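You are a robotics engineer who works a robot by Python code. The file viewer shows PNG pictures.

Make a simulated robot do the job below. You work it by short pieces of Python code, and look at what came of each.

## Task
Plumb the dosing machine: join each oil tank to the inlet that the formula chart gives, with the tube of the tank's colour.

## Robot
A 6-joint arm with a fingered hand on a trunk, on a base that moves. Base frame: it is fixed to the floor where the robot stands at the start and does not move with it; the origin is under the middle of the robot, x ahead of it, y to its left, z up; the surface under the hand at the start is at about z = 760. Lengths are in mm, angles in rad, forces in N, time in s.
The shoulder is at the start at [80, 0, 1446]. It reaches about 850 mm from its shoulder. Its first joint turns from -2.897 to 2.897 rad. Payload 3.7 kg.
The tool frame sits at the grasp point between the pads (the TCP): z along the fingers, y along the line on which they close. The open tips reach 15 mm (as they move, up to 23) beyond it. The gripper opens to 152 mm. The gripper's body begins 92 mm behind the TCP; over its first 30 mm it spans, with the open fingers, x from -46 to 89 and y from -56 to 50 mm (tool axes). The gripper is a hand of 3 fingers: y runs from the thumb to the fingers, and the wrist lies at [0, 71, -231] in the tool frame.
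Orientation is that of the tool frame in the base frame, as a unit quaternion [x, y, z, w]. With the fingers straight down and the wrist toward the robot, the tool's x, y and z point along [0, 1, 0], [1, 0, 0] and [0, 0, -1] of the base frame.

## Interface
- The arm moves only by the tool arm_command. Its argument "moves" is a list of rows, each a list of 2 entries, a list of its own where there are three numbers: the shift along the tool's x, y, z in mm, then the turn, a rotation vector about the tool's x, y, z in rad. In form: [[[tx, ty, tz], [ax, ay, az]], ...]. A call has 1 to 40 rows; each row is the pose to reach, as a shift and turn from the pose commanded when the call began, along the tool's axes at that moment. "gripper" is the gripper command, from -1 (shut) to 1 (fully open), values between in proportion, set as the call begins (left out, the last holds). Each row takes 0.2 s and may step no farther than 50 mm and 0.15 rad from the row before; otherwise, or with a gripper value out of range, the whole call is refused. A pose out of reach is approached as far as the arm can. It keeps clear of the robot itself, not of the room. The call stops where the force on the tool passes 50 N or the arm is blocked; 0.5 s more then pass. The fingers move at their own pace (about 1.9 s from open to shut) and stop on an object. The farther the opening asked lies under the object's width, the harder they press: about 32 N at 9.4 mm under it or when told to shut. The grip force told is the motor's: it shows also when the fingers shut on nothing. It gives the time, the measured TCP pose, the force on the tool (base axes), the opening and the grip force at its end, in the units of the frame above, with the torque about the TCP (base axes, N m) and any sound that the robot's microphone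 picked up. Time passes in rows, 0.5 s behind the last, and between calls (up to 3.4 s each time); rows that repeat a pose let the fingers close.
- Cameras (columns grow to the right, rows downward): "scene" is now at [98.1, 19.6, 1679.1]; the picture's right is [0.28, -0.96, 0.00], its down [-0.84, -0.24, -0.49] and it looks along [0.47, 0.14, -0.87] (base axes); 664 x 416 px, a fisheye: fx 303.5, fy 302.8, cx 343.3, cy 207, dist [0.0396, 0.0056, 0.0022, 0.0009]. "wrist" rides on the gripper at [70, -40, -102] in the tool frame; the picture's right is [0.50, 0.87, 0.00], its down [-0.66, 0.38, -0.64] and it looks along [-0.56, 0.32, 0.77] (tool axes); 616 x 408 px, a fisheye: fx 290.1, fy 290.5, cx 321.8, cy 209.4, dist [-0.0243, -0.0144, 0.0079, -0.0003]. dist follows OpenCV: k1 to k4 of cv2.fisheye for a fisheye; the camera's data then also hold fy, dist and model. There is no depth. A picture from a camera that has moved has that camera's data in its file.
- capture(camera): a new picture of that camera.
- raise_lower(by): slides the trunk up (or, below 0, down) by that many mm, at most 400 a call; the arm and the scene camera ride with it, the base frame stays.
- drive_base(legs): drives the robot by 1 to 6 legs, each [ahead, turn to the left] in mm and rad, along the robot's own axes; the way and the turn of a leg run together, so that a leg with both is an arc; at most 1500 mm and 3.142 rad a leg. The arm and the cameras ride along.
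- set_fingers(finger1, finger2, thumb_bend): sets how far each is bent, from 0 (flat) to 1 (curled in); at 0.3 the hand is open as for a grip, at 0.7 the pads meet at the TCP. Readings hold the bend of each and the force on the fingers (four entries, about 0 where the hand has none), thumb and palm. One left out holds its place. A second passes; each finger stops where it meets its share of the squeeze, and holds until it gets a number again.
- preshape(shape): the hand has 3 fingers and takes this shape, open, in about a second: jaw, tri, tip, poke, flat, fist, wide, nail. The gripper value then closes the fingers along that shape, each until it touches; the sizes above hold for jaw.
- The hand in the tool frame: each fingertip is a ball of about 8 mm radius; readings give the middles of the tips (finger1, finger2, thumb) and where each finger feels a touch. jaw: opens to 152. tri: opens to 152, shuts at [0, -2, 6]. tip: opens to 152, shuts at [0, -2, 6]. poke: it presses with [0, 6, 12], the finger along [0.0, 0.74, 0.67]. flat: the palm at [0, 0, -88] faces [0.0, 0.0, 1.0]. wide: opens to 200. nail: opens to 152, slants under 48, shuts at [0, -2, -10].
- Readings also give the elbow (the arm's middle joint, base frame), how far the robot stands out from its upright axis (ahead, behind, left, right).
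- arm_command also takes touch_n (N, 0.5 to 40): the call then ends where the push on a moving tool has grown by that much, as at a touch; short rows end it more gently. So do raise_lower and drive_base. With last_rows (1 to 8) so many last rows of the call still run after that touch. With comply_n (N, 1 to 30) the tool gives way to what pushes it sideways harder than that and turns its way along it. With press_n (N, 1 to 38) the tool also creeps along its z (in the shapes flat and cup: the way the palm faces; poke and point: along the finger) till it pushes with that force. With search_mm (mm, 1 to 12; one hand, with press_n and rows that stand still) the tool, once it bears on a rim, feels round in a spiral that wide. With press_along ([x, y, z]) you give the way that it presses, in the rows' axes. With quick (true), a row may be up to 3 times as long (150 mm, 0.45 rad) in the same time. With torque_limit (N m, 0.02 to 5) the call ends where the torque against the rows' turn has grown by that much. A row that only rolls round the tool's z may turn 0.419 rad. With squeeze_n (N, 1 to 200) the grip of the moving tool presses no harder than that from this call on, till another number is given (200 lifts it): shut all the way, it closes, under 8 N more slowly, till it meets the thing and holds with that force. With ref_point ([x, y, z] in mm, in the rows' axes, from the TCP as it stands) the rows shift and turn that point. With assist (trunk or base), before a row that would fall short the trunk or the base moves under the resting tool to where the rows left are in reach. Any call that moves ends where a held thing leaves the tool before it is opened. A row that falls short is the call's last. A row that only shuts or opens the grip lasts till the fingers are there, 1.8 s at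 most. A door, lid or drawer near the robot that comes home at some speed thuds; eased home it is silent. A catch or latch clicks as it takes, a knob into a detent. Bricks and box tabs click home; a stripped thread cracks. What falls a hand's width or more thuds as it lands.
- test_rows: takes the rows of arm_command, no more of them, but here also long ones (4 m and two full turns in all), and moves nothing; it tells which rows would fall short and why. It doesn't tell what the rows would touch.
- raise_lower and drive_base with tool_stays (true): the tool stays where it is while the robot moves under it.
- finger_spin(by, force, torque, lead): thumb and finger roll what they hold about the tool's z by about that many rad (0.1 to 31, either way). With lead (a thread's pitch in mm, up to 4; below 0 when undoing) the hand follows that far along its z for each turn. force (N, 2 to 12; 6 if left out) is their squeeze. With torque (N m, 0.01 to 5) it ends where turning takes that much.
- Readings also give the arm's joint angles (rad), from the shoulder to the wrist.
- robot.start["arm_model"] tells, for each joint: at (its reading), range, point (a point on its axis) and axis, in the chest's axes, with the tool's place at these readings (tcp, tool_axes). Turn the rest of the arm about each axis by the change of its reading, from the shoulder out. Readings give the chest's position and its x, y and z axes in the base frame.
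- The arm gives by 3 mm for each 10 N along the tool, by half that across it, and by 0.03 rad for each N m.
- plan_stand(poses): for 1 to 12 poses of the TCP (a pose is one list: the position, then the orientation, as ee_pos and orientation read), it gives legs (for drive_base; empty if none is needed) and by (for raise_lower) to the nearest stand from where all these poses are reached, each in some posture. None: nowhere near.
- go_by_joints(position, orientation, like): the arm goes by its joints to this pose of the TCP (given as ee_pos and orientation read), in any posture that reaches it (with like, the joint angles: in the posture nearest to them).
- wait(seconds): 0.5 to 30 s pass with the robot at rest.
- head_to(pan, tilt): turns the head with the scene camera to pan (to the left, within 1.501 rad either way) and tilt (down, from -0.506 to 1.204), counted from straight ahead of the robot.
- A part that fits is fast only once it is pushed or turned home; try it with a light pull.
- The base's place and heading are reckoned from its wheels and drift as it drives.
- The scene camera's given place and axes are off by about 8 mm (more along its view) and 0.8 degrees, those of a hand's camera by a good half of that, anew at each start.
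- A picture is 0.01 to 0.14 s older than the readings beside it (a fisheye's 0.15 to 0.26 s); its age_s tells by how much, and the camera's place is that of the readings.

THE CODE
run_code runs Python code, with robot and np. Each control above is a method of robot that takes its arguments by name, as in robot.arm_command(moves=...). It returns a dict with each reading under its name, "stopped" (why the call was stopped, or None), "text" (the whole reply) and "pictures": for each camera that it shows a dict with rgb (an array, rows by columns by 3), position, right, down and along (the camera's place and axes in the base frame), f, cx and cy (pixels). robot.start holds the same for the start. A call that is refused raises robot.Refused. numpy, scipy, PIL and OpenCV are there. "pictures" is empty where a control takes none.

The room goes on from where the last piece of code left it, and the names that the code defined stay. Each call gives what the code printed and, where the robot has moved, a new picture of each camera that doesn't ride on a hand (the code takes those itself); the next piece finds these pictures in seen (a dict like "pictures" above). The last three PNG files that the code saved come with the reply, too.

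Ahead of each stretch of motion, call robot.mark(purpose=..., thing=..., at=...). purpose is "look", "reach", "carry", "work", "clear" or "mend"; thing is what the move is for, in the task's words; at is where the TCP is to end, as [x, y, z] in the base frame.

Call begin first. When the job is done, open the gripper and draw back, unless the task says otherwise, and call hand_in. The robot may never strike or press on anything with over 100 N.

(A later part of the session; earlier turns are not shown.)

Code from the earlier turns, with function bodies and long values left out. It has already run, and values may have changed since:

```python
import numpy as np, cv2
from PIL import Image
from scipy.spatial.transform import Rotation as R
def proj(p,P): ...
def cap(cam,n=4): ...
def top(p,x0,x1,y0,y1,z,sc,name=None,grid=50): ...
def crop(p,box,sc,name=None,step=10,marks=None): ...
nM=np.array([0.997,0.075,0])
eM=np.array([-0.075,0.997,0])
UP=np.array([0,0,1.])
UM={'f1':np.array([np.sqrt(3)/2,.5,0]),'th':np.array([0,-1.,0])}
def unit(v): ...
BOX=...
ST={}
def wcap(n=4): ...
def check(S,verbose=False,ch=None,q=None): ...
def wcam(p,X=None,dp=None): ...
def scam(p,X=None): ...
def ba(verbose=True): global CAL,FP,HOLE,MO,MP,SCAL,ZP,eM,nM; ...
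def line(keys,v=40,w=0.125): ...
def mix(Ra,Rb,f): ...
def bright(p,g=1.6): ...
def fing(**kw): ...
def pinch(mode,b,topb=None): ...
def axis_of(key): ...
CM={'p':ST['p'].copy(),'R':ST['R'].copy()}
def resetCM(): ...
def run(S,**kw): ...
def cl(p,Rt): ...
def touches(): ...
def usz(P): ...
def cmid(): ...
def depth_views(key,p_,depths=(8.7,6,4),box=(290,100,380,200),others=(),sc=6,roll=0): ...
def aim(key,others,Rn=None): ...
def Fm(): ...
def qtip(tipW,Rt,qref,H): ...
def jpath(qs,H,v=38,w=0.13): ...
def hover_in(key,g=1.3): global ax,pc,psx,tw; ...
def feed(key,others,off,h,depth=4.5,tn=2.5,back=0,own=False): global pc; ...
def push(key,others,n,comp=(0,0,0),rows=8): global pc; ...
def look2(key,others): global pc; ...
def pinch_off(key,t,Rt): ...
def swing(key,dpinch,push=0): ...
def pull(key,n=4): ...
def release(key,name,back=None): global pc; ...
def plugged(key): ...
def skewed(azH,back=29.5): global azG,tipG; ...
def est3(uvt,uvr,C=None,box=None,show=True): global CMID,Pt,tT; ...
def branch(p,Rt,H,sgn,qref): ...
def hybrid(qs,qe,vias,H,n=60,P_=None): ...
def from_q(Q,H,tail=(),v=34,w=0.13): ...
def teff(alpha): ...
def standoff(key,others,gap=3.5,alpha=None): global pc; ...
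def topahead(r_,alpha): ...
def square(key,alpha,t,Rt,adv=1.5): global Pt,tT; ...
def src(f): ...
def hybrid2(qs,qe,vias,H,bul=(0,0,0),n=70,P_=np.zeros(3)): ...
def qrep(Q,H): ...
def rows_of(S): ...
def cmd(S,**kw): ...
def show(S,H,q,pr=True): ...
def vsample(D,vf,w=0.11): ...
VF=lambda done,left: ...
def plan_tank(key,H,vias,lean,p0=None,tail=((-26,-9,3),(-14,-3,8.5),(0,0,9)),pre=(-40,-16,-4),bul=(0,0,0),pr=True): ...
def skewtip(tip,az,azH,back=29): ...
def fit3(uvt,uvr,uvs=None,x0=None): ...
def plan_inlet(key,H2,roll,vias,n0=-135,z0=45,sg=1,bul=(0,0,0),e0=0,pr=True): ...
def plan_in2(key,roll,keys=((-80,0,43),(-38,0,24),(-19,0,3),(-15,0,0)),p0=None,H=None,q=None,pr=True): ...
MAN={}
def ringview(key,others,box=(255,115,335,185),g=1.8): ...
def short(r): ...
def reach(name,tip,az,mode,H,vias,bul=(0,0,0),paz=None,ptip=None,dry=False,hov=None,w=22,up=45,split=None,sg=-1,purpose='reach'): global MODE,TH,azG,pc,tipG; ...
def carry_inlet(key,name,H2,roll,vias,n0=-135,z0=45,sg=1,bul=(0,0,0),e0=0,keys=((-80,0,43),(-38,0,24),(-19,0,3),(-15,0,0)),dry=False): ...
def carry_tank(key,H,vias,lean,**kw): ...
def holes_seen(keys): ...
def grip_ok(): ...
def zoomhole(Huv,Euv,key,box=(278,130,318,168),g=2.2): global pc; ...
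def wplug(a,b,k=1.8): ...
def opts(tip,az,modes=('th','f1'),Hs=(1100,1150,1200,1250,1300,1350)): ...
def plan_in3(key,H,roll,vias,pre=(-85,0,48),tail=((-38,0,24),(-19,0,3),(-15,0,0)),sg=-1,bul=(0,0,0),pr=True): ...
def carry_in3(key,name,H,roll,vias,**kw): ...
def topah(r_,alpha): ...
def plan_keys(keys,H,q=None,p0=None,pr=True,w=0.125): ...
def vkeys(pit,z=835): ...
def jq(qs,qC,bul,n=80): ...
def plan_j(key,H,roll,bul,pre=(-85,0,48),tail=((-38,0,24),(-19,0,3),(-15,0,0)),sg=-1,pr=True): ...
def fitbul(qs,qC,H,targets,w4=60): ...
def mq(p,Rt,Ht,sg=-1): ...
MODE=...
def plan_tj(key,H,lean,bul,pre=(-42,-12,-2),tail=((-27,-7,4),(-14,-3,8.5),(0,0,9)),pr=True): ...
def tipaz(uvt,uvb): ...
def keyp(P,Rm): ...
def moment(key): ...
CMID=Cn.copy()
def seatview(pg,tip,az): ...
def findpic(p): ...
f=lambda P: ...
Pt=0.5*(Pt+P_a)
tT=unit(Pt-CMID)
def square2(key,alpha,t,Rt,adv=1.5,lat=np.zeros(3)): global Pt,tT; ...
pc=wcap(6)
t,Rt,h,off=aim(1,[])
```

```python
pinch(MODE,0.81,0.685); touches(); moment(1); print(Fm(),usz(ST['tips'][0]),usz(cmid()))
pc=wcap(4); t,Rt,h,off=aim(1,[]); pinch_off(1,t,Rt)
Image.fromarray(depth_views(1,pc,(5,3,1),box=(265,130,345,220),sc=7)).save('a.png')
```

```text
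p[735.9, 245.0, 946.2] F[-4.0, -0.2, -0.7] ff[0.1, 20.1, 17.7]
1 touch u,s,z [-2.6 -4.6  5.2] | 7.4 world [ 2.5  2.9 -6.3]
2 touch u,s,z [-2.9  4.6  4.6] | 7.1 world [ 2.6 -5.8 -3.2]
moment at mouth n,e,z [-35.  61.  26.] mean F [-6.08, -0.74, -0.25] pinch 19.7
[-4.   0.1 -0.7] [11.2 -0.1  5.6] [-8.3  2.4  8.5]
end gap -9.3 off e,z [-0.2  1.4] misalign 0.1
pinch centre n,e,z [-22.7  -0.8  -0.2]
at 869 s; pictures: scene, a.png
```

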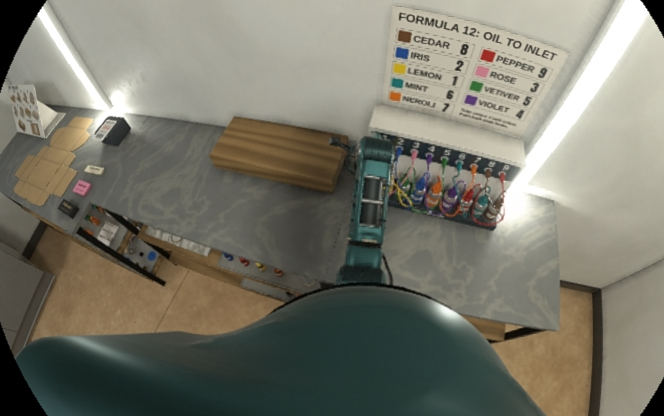

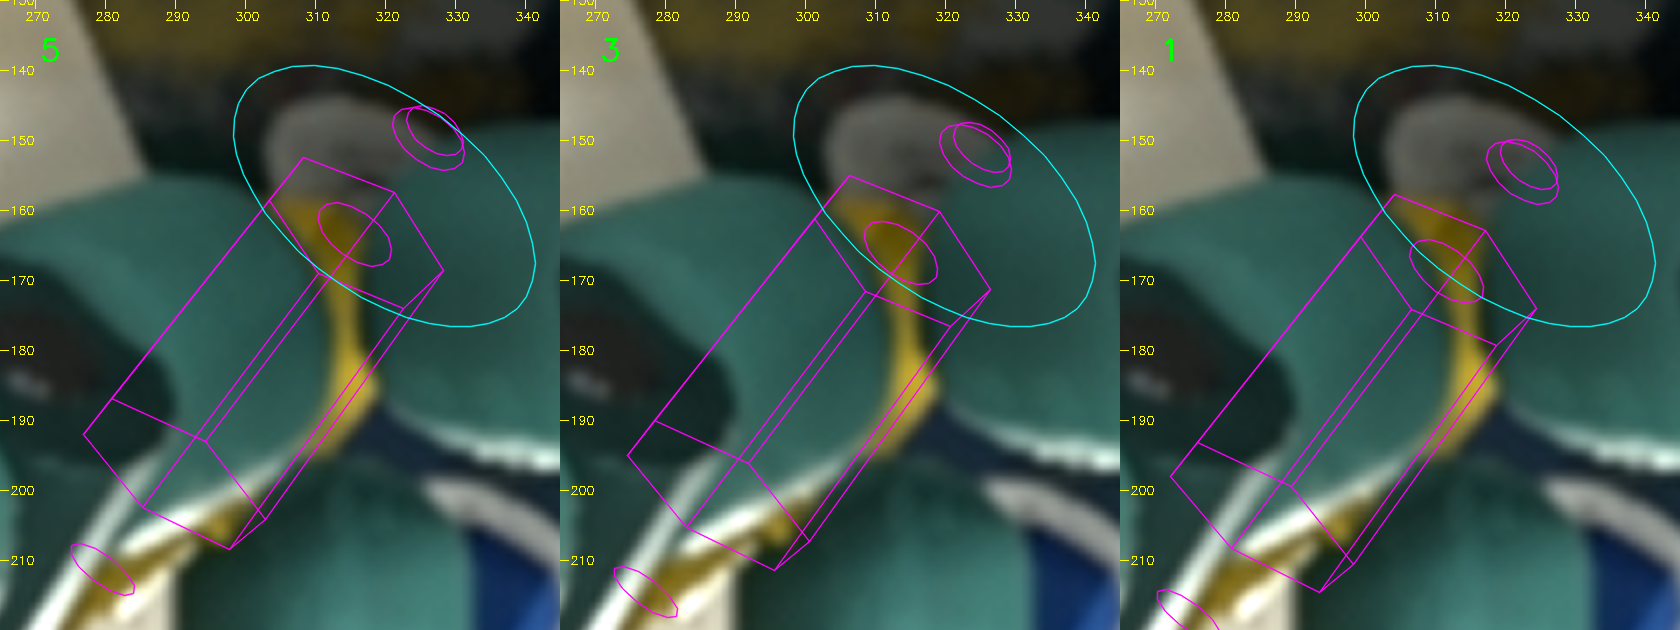

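```python
r=push(1,[],20,comp=UP*1.2+eM*0.2); moment(1); t,Rt,h,off=aim(1,[]); pinch_off(1,t,Rt)
Image.fromarray(depth_views(1,pc,(8.7,5,3),box=(265,130,345,220),sc=7)).save('a.png')
```

```text
p[742.7, 246.6, 948.2] F[-17.6, -0.5, 1.0] ff[6.2, 21.6, 20.7] HEARD snap
0 touch u,s,z [ 3.8 -0.   7.1] | 8.1 world [ 8.   0.4 -1. ]
1 touch u,s,z [-2.2 -3.4  5.4] | 6.7 world [ 3.   1.8 -5.8]
2 touch u,s,z [-3.4  4.5  5.8] | 8.1 world [ 3.3 -6.  -4.3]
moved n,e,z [6.9 1.  2. ] F [-17.6   1.    1. ]
end gap -15.4 off e,z [-1.2  0.4] misalign 0.6
moment at mouth n,e,z [-17. -93.  16.] mean F [-15.81, -0.35, 0.27] pinch 19.7
end gap -15.4 off e,z [-1.2  0.4] misalign 0.6
pinch centre n,e,z [-16.3  -0.1   1. ]
at 871 s; pictures: scene, a.png
```

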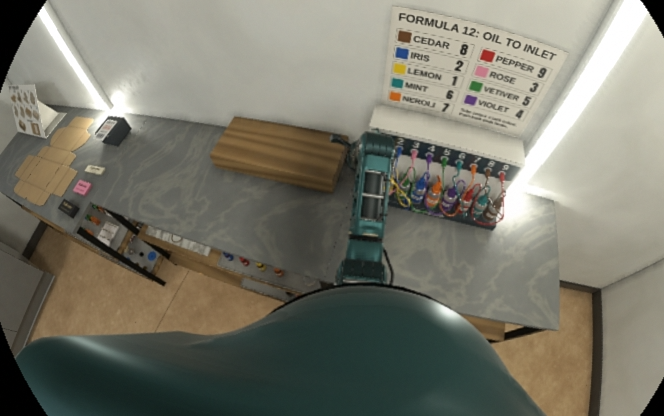

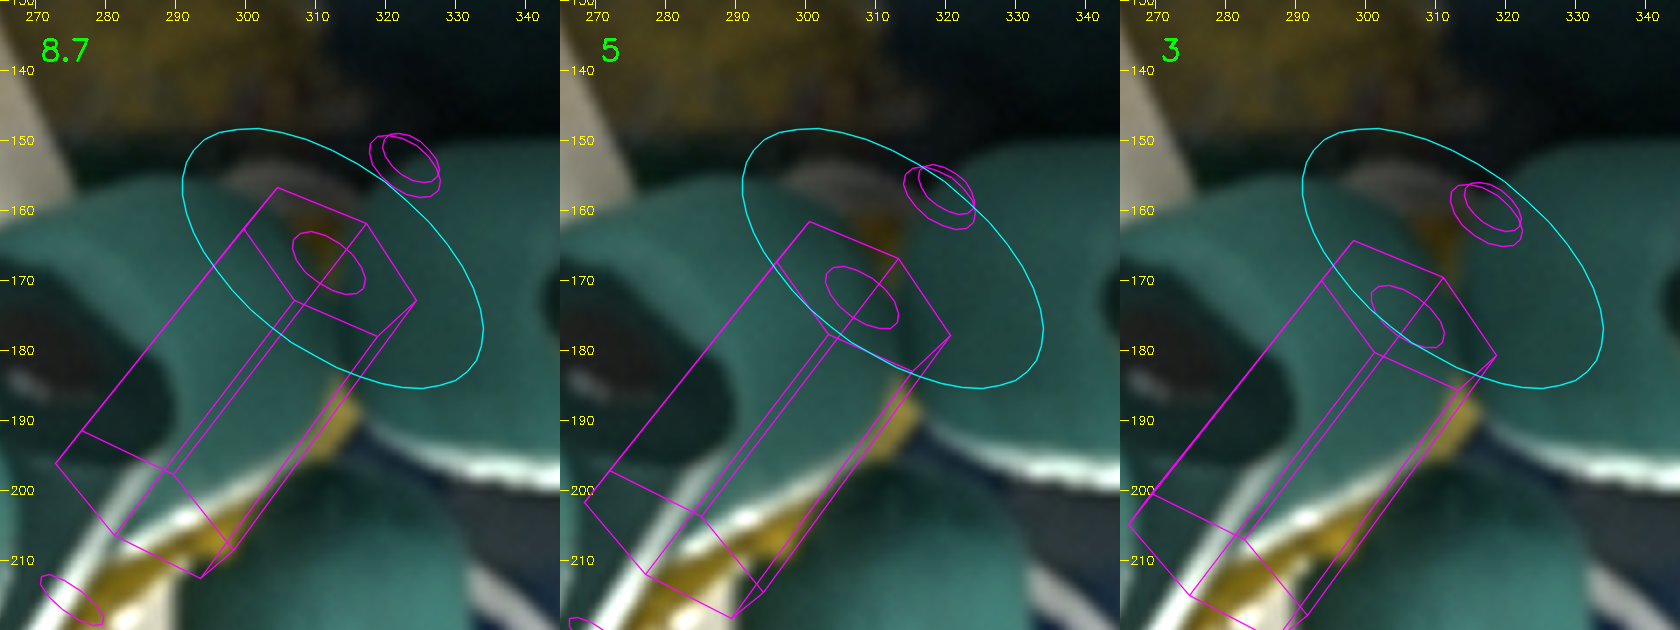

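```python
if pull(1):
    touches(); print(ST['r']['bend'])
    a=nM; w=unit(ST['R']@UM[MODE]-a*((ST['R']@UM[MODE])@a)); back=w*50-a*45
    robot.mark(purpose='clear',thing='yellow tube at inlet 1',at=(ST['p']+back).round().tolist())
    fing(finger2=0.62,thumb_bend=0.64); touches(); resetCM(); R_=ST['R'].copy(); p_=ST['p'].copy(); BOX.pop('p_1',None)
    S=line([(p_-a*11+w*12,R_),(p_+back,R_)],v=25); check(S); run(S); plugged(1)
    pc=wcap(4); c=wcam(pc); u_,v_=proj(c,HOLE[1]-a*12).round()
    Image.fromarray(depth_views(1,pc,(8.7,5.5),box=(u_-45,v_-45,u_+45,v_+45),sc=7)).save('a.png')
    Image.fromarray(cv2.resize(bright(pc,1.2)['rgb'],None,fx=1.6,fy=1.6,interpolation=cv2.INTER_CUBIC)).save('b.png'); print(ST['q'])
```

```text
p[739.4, 245.0, 946.6] F[5.3, 1.3, -1.1] ff[0.1, 18.4, 19.2]
pull moved 3.4 F along 5.4
1 touch u,s,z [-2.6 -4.6  5.4] | 7.6 world [ 2.7  2.8 -6.5]
2 touch u,s,z [-3.3  2.7  5.4] | 6.9 world [ 3.  -4.2 -4.5]
[0.68, 0.68, 0.69]
p[735.8, 244.3, 945.7] F[0.9, 0.7, 0.2] ff[0.0, 0.0, 0.0]
no touch
rows 5 margin 0.32 clear 14.9 dq 0.08 q end [-0.22   0.324  0.     1.892  0.197 -1.687  0.942]
p[688.8, 257.0, 994.9] F[-0.3, 0.0, 0.4] ff[0.0, 0.0, 0.1]
[-0.222  0.321  0.     1.902  0.195 -1.695  0.944]
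at 876 s; pictures: scene, a.png, b.png
```

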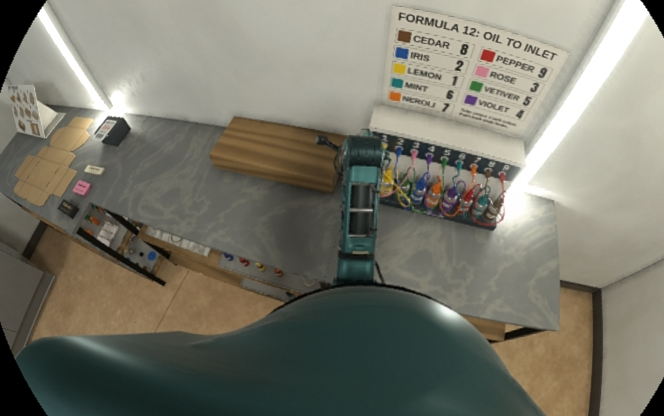

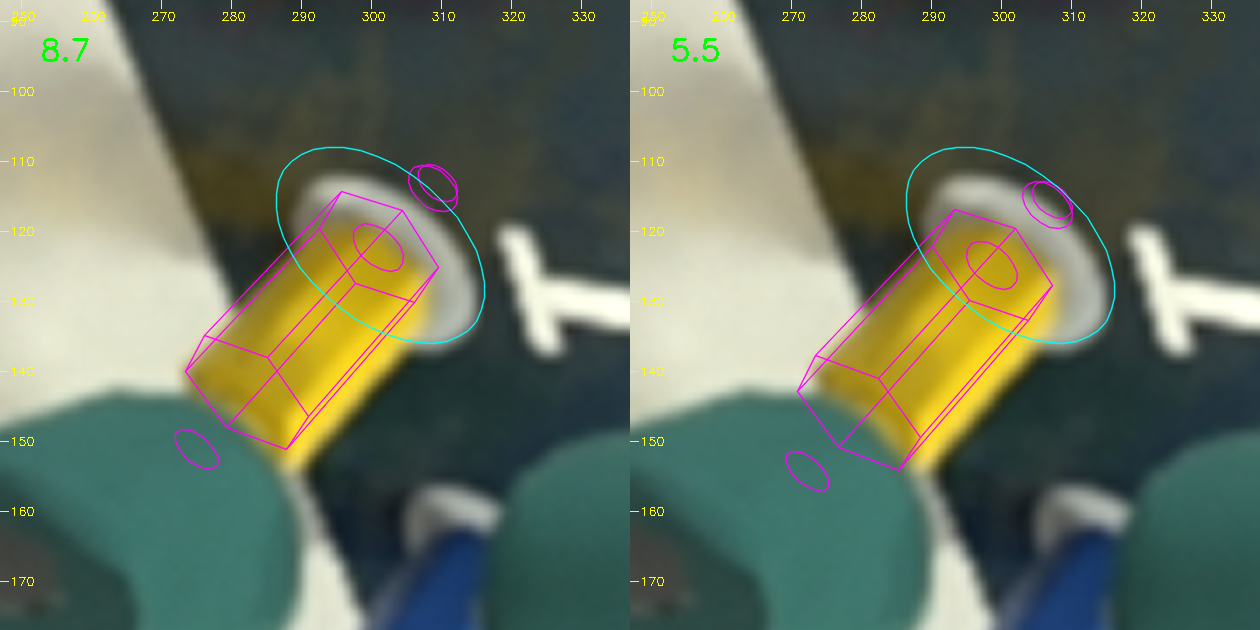

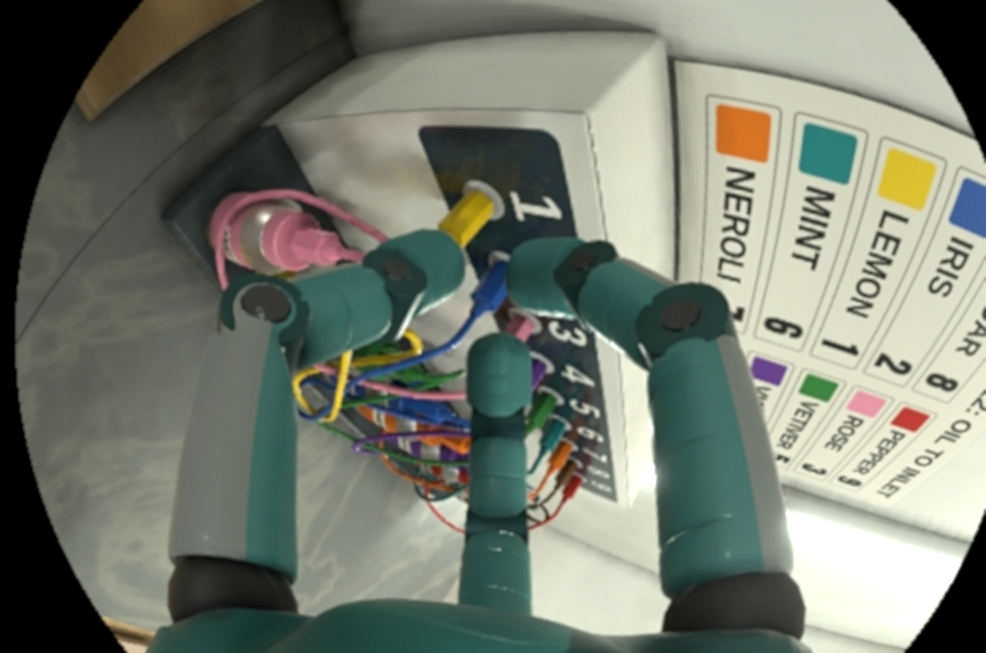

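```python
p_=ST['p'].copy(); R_=ST['R'].copy(); pF=np.array([545,215,1025.])
S=line([(p_+[-40,-4,14],R_),(pF,R_)],v=36); print(check(S,True)); resetCM()
print(robot.test_rows(moves=rows_of(S))['text'][:400])
op=np.array([[73,42,6],[-73,42,6],[0,-84,6.]]); cur=ST['tips']
for i,(p,Rt) in enumerate(S):
    k=min(1,(i+1)*0.2/1.6); print(i,[(p+Rt@(c_+(o_-c_)*k)).round().tolist() for c_,o_ in zip(cur,op)])
```

```text
0 [ 675.  256. 1001.] [-0.23   0.299  0.     1.968  0.194 -1.736  0.959] 0.27 75
1 [ 645.  252. 1010.] [-0.245  0.242  0.     2.099  0.189 -1.806  0.985] 0.2 98
2 [ 616.  245. 1016.] [-0.252  0.18   0.     2.222  0.188 -1.865  1.001] 0.14 122
3 [ 587.  234. 1021.] [-0.247  0.115  0.     2.339  0.194 -1.916  1.008] 0.09 147
4 [ 559.  222. 1024.] [-0.233  0.046  0.     2.448  0.205 -1.957  1.008] 0.05 173
5 [ 545.  215. 1025.] [-0.223  0.009  0.     2.499  0.212 -1.973  1.005] 0.03 186
rows 6 margin 0.03 clear 75.3 dq 0.13 q end [-0.223  0.009  0.     2.499  0.212 -1.973  1.005]
True
every row is in reach
fingertips at the last pose, as now bent (base frame): [[558.0, 218.0, 1030.0], [546.0, 191.0, 1019.0], [544.0, 226.0, 1008.0]]
0 [[691.0, 263.0, 1015.0], [673.0, 225.0, 995.0], [670.0, 273.0, 979.0]]
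1 [[667.0, 262.0, 1031.0], [642.0, 214.0, 1003.0], [638.0, 274.0, 983.0]]
2 [[642.0, 257.0, 1044.0], [611.0, 199.0, 1008.0], [605.0, 272.0, 983.0]]
3 [[619.0, 249.0, 1055.0], [581.0, 181.0, 1012.0], [574.0, 267.0, 983.0]]
4 [[595.0, 240.0, 1065.0], [551.0, 161.0, 1015.0], [543.0, 260.0, 980.0]]
5 [[586.0, 236.0, 1073.0], [536.0, 147.0, 1015.0], [527.0, 258.0, 976.0]]
at 876 s; pictures: scene
```

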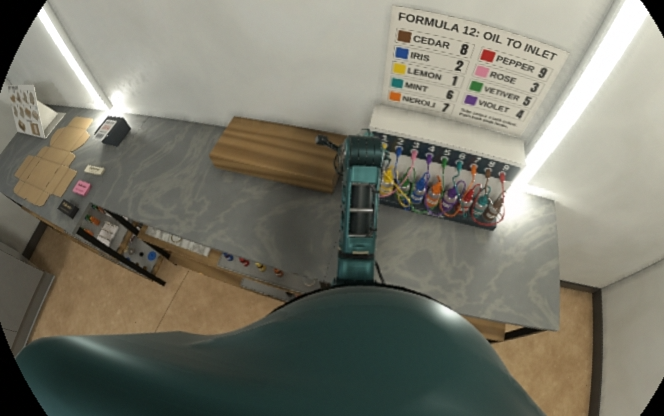

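```python
pF=np.array([555,222,1005.]); S=line([(p_+[-40,-5,8],R_),(pF,R_)],v=30)
if check(S):
    robot.mark(purpose='clear',thing='dosing machine',at=pF.tolist()); resetCM(); r=run(S+[S[-1]],gripper=1.0); print(r['width'],r['stopped'])
pc=wcap(16); psx=cap('scene',16)
Image.fromarray(cv2.resize(bright(pc,1.15)['rgb'],None,fx=2.2,fy=2.2,interpolation=cv2.INTER_CUBIC)).save('a.png')
Image.fromarray(crop(psx,(350,110,535,240),8,None,20)).save('b.png')
```

```text
rows 7 margin 0.13 clear 71.5 dq 0.1 q end [-0.24  -0.01   0.     2.418  0.195 -1.873  0.994]
p[556.3, 222.2, 1005.4] F[-0.3, 0.7, 0.5] ff[0.0, 0.0, 0.0]
149.0 None
at 878 s; pictures: scene, a.png, b.png
```

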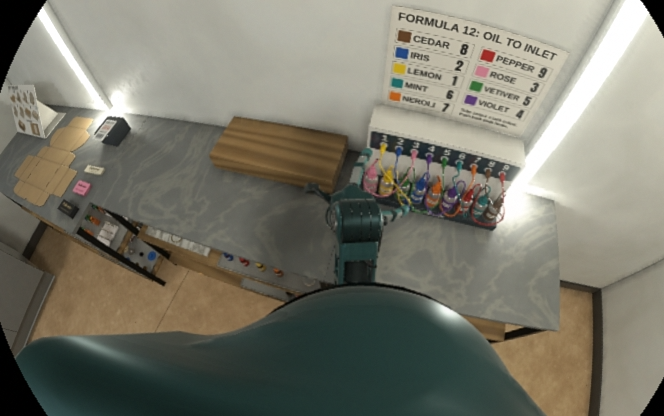

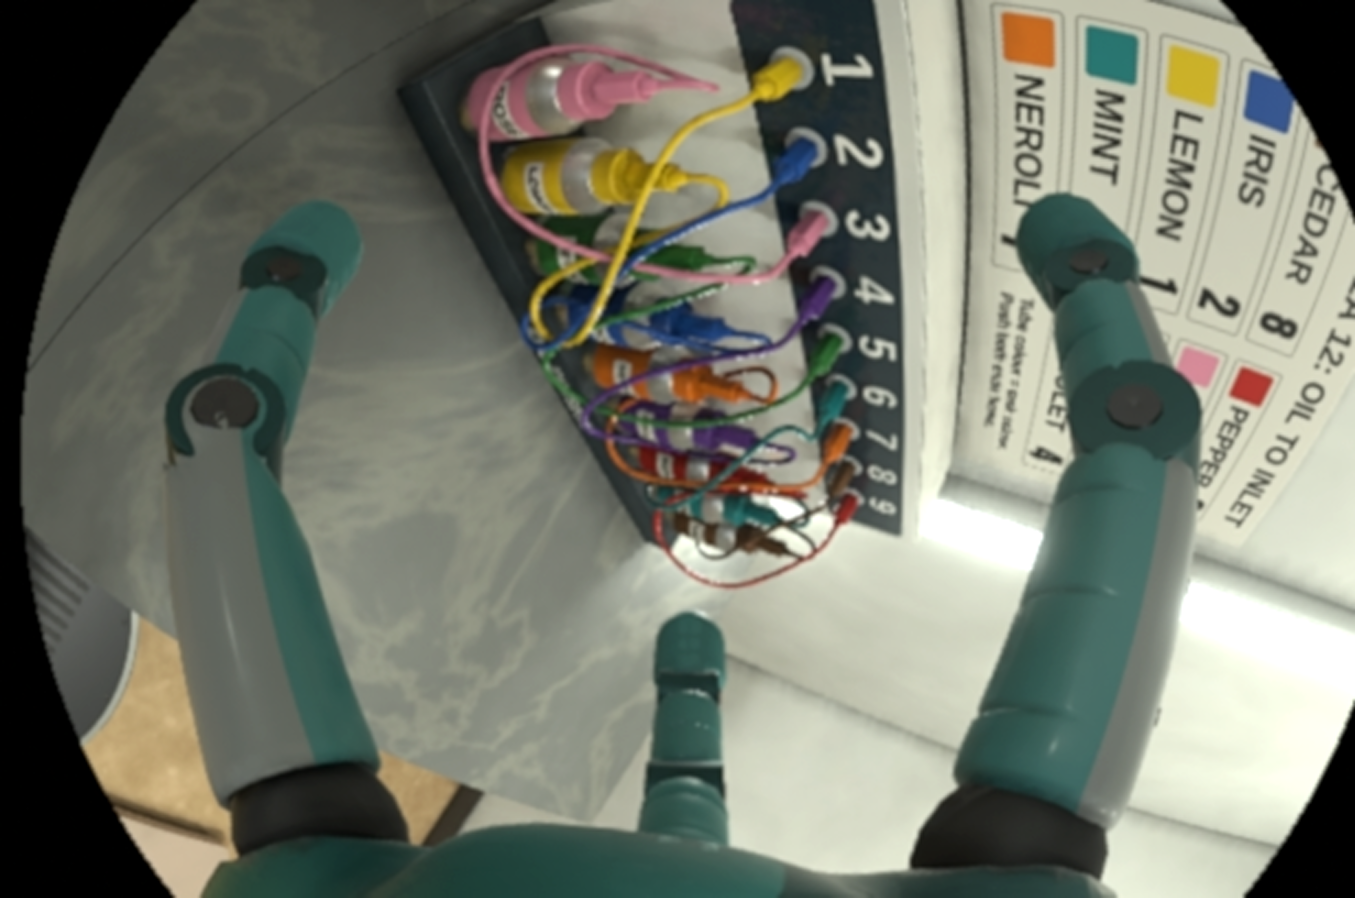

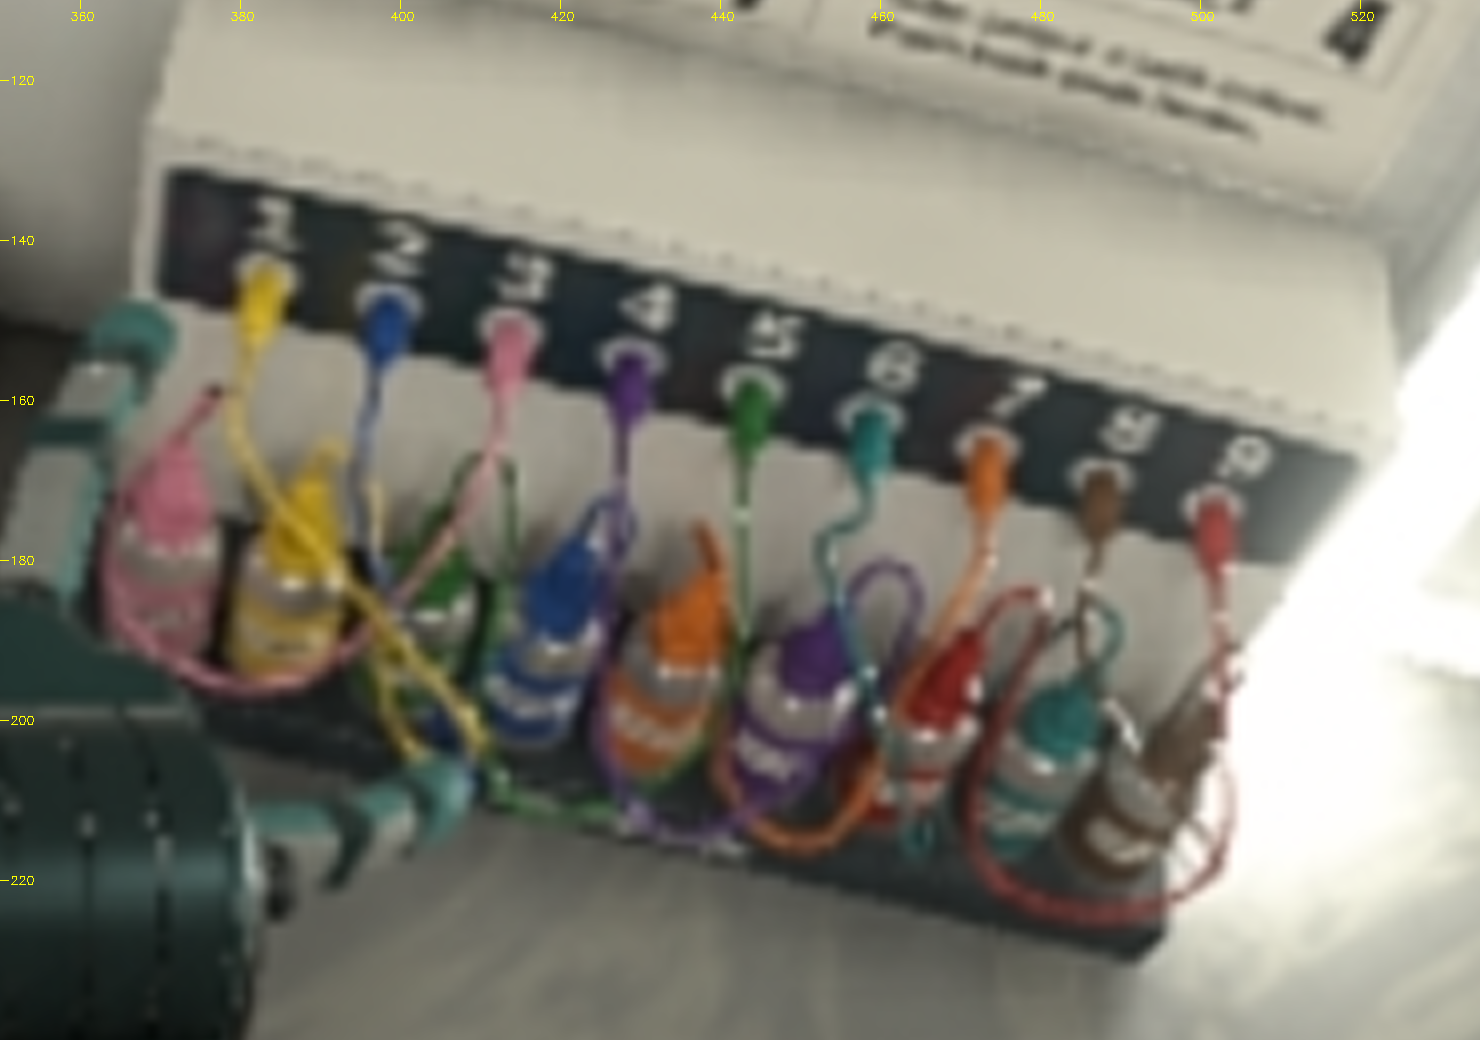

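```python
im=crop(bright(pc,1.35),(255,10,415,275),6,None,50); Image.fromarray(np.rot90(im,1)).save('a.png')
im=crop(bright(pc,1.5),(285,160,405,270),11,None,50); Image.fromarray(np.rot90(im,1)).save('b.png')
s0=robot.start['pictures']['scene']
def topimg(c,nm): top(c,380,900,-350,1500,765,0.8,nm); return np.array(Image.open(nm))[...,:3]
A=topimg(scam(s0),'/tmp/t0.png'); B=topimg(scam(psx),'/tmp/t1.png'); Image.fromarray(np.vstack([A,B])).save('c.png')
```

```text
at 878 s; pictures: t0.png, t1.png, c.png
```

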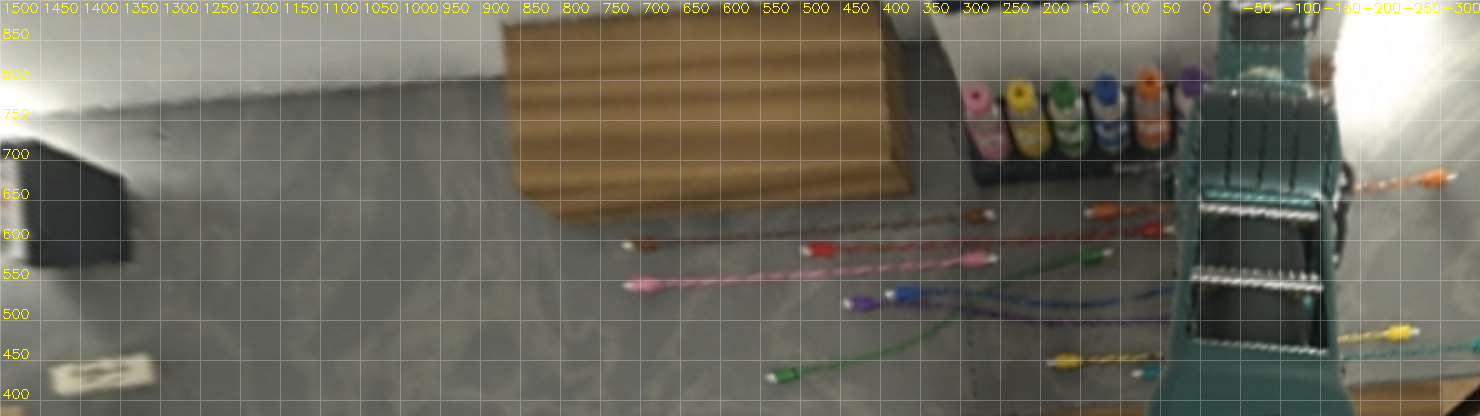

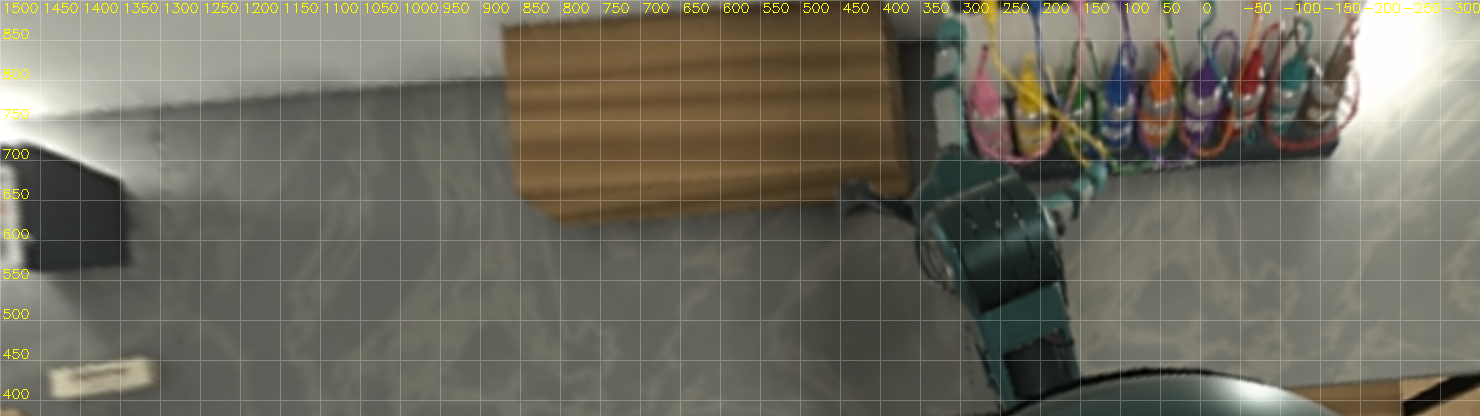

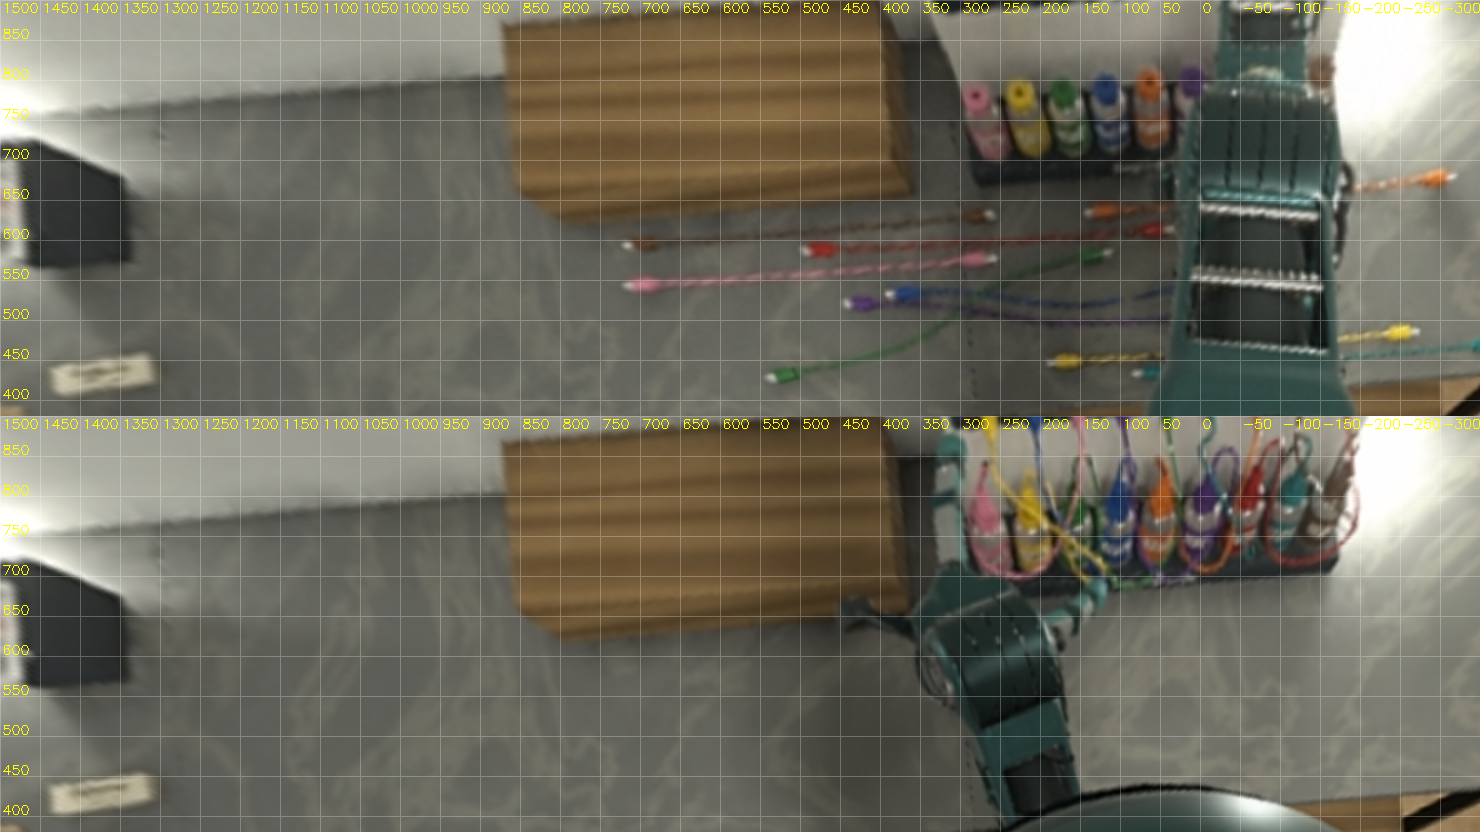

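```python
im=crop(bright(pc,1.35),(255,10,415,275),6,None,500); Image.fromarray(np.rot90(im,1)).save('a.png')
im=crop(bright(pc,1.5),(285,160,405,270),11,None,500); Image.fromarray(np.rot90(im,1)).save('b.png')
```

```text
at 878 s; pictures: a.png, b.png
```

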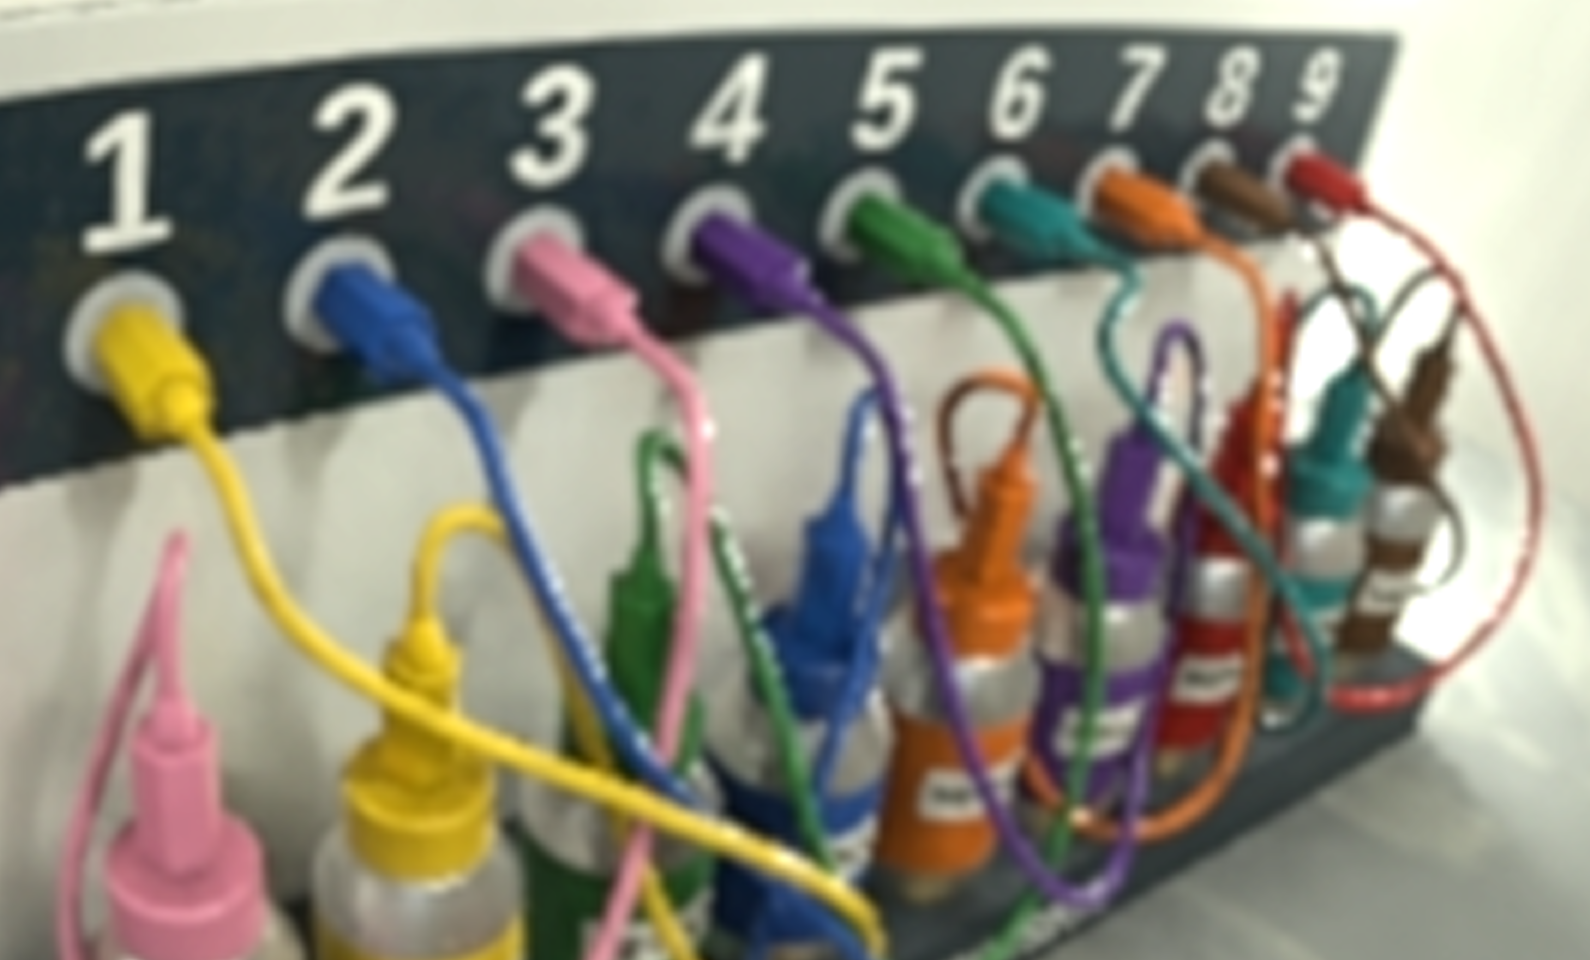

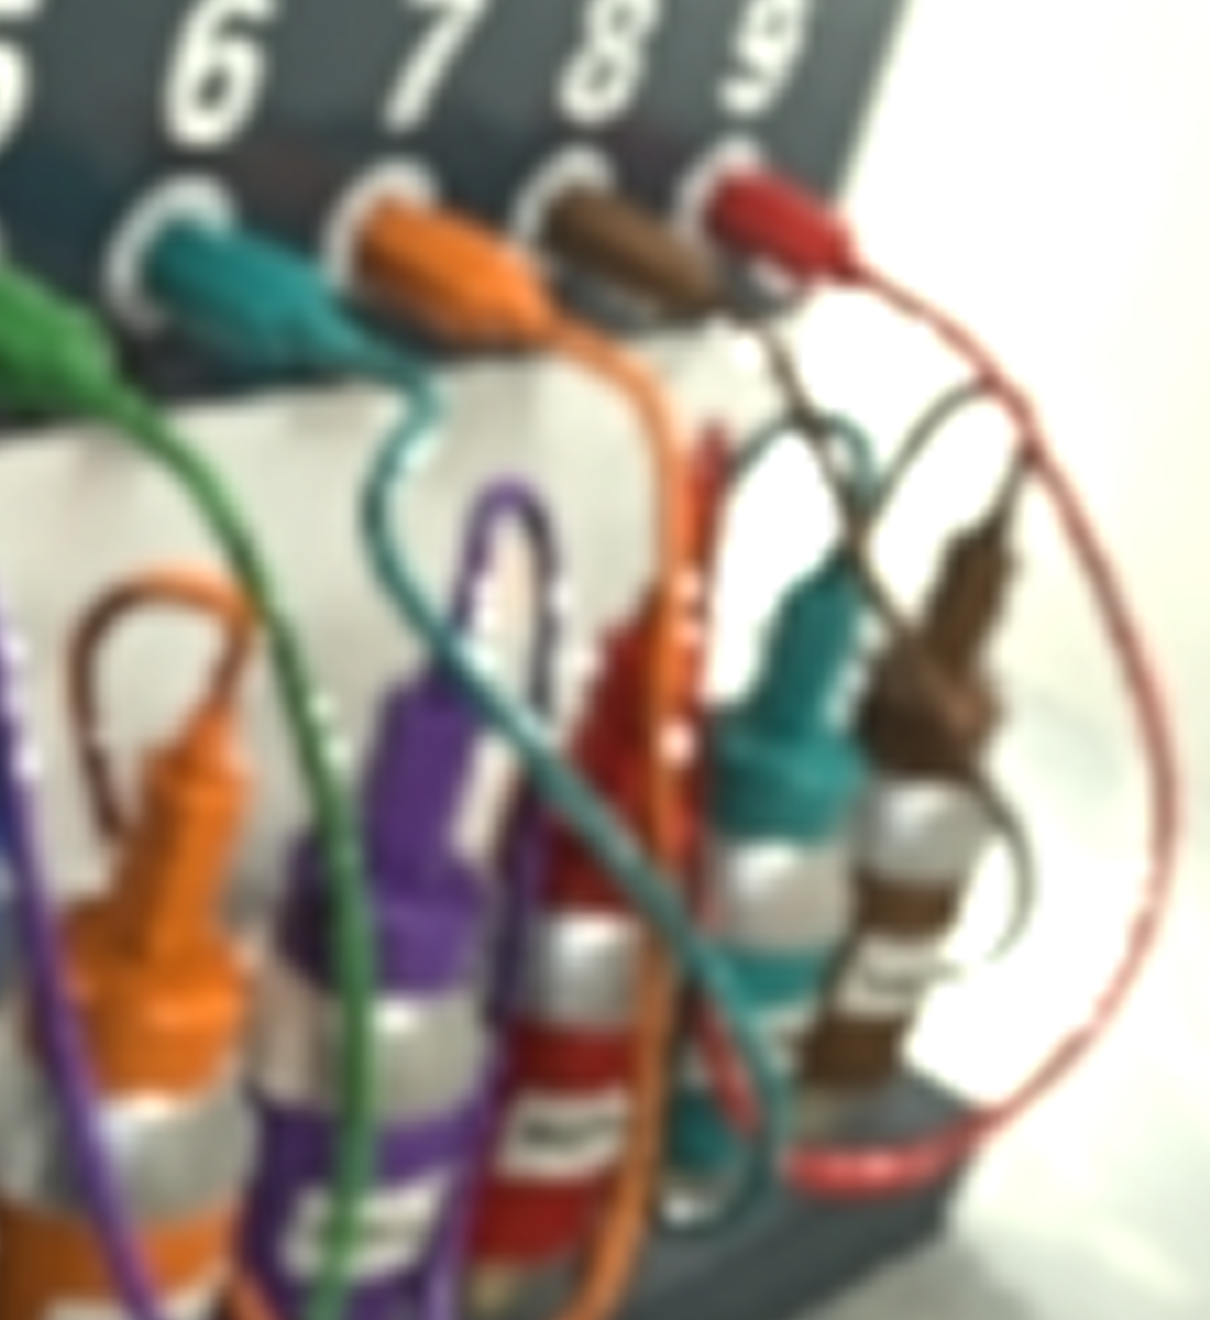

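Request:
hand_in()

```text
Handed in.
```

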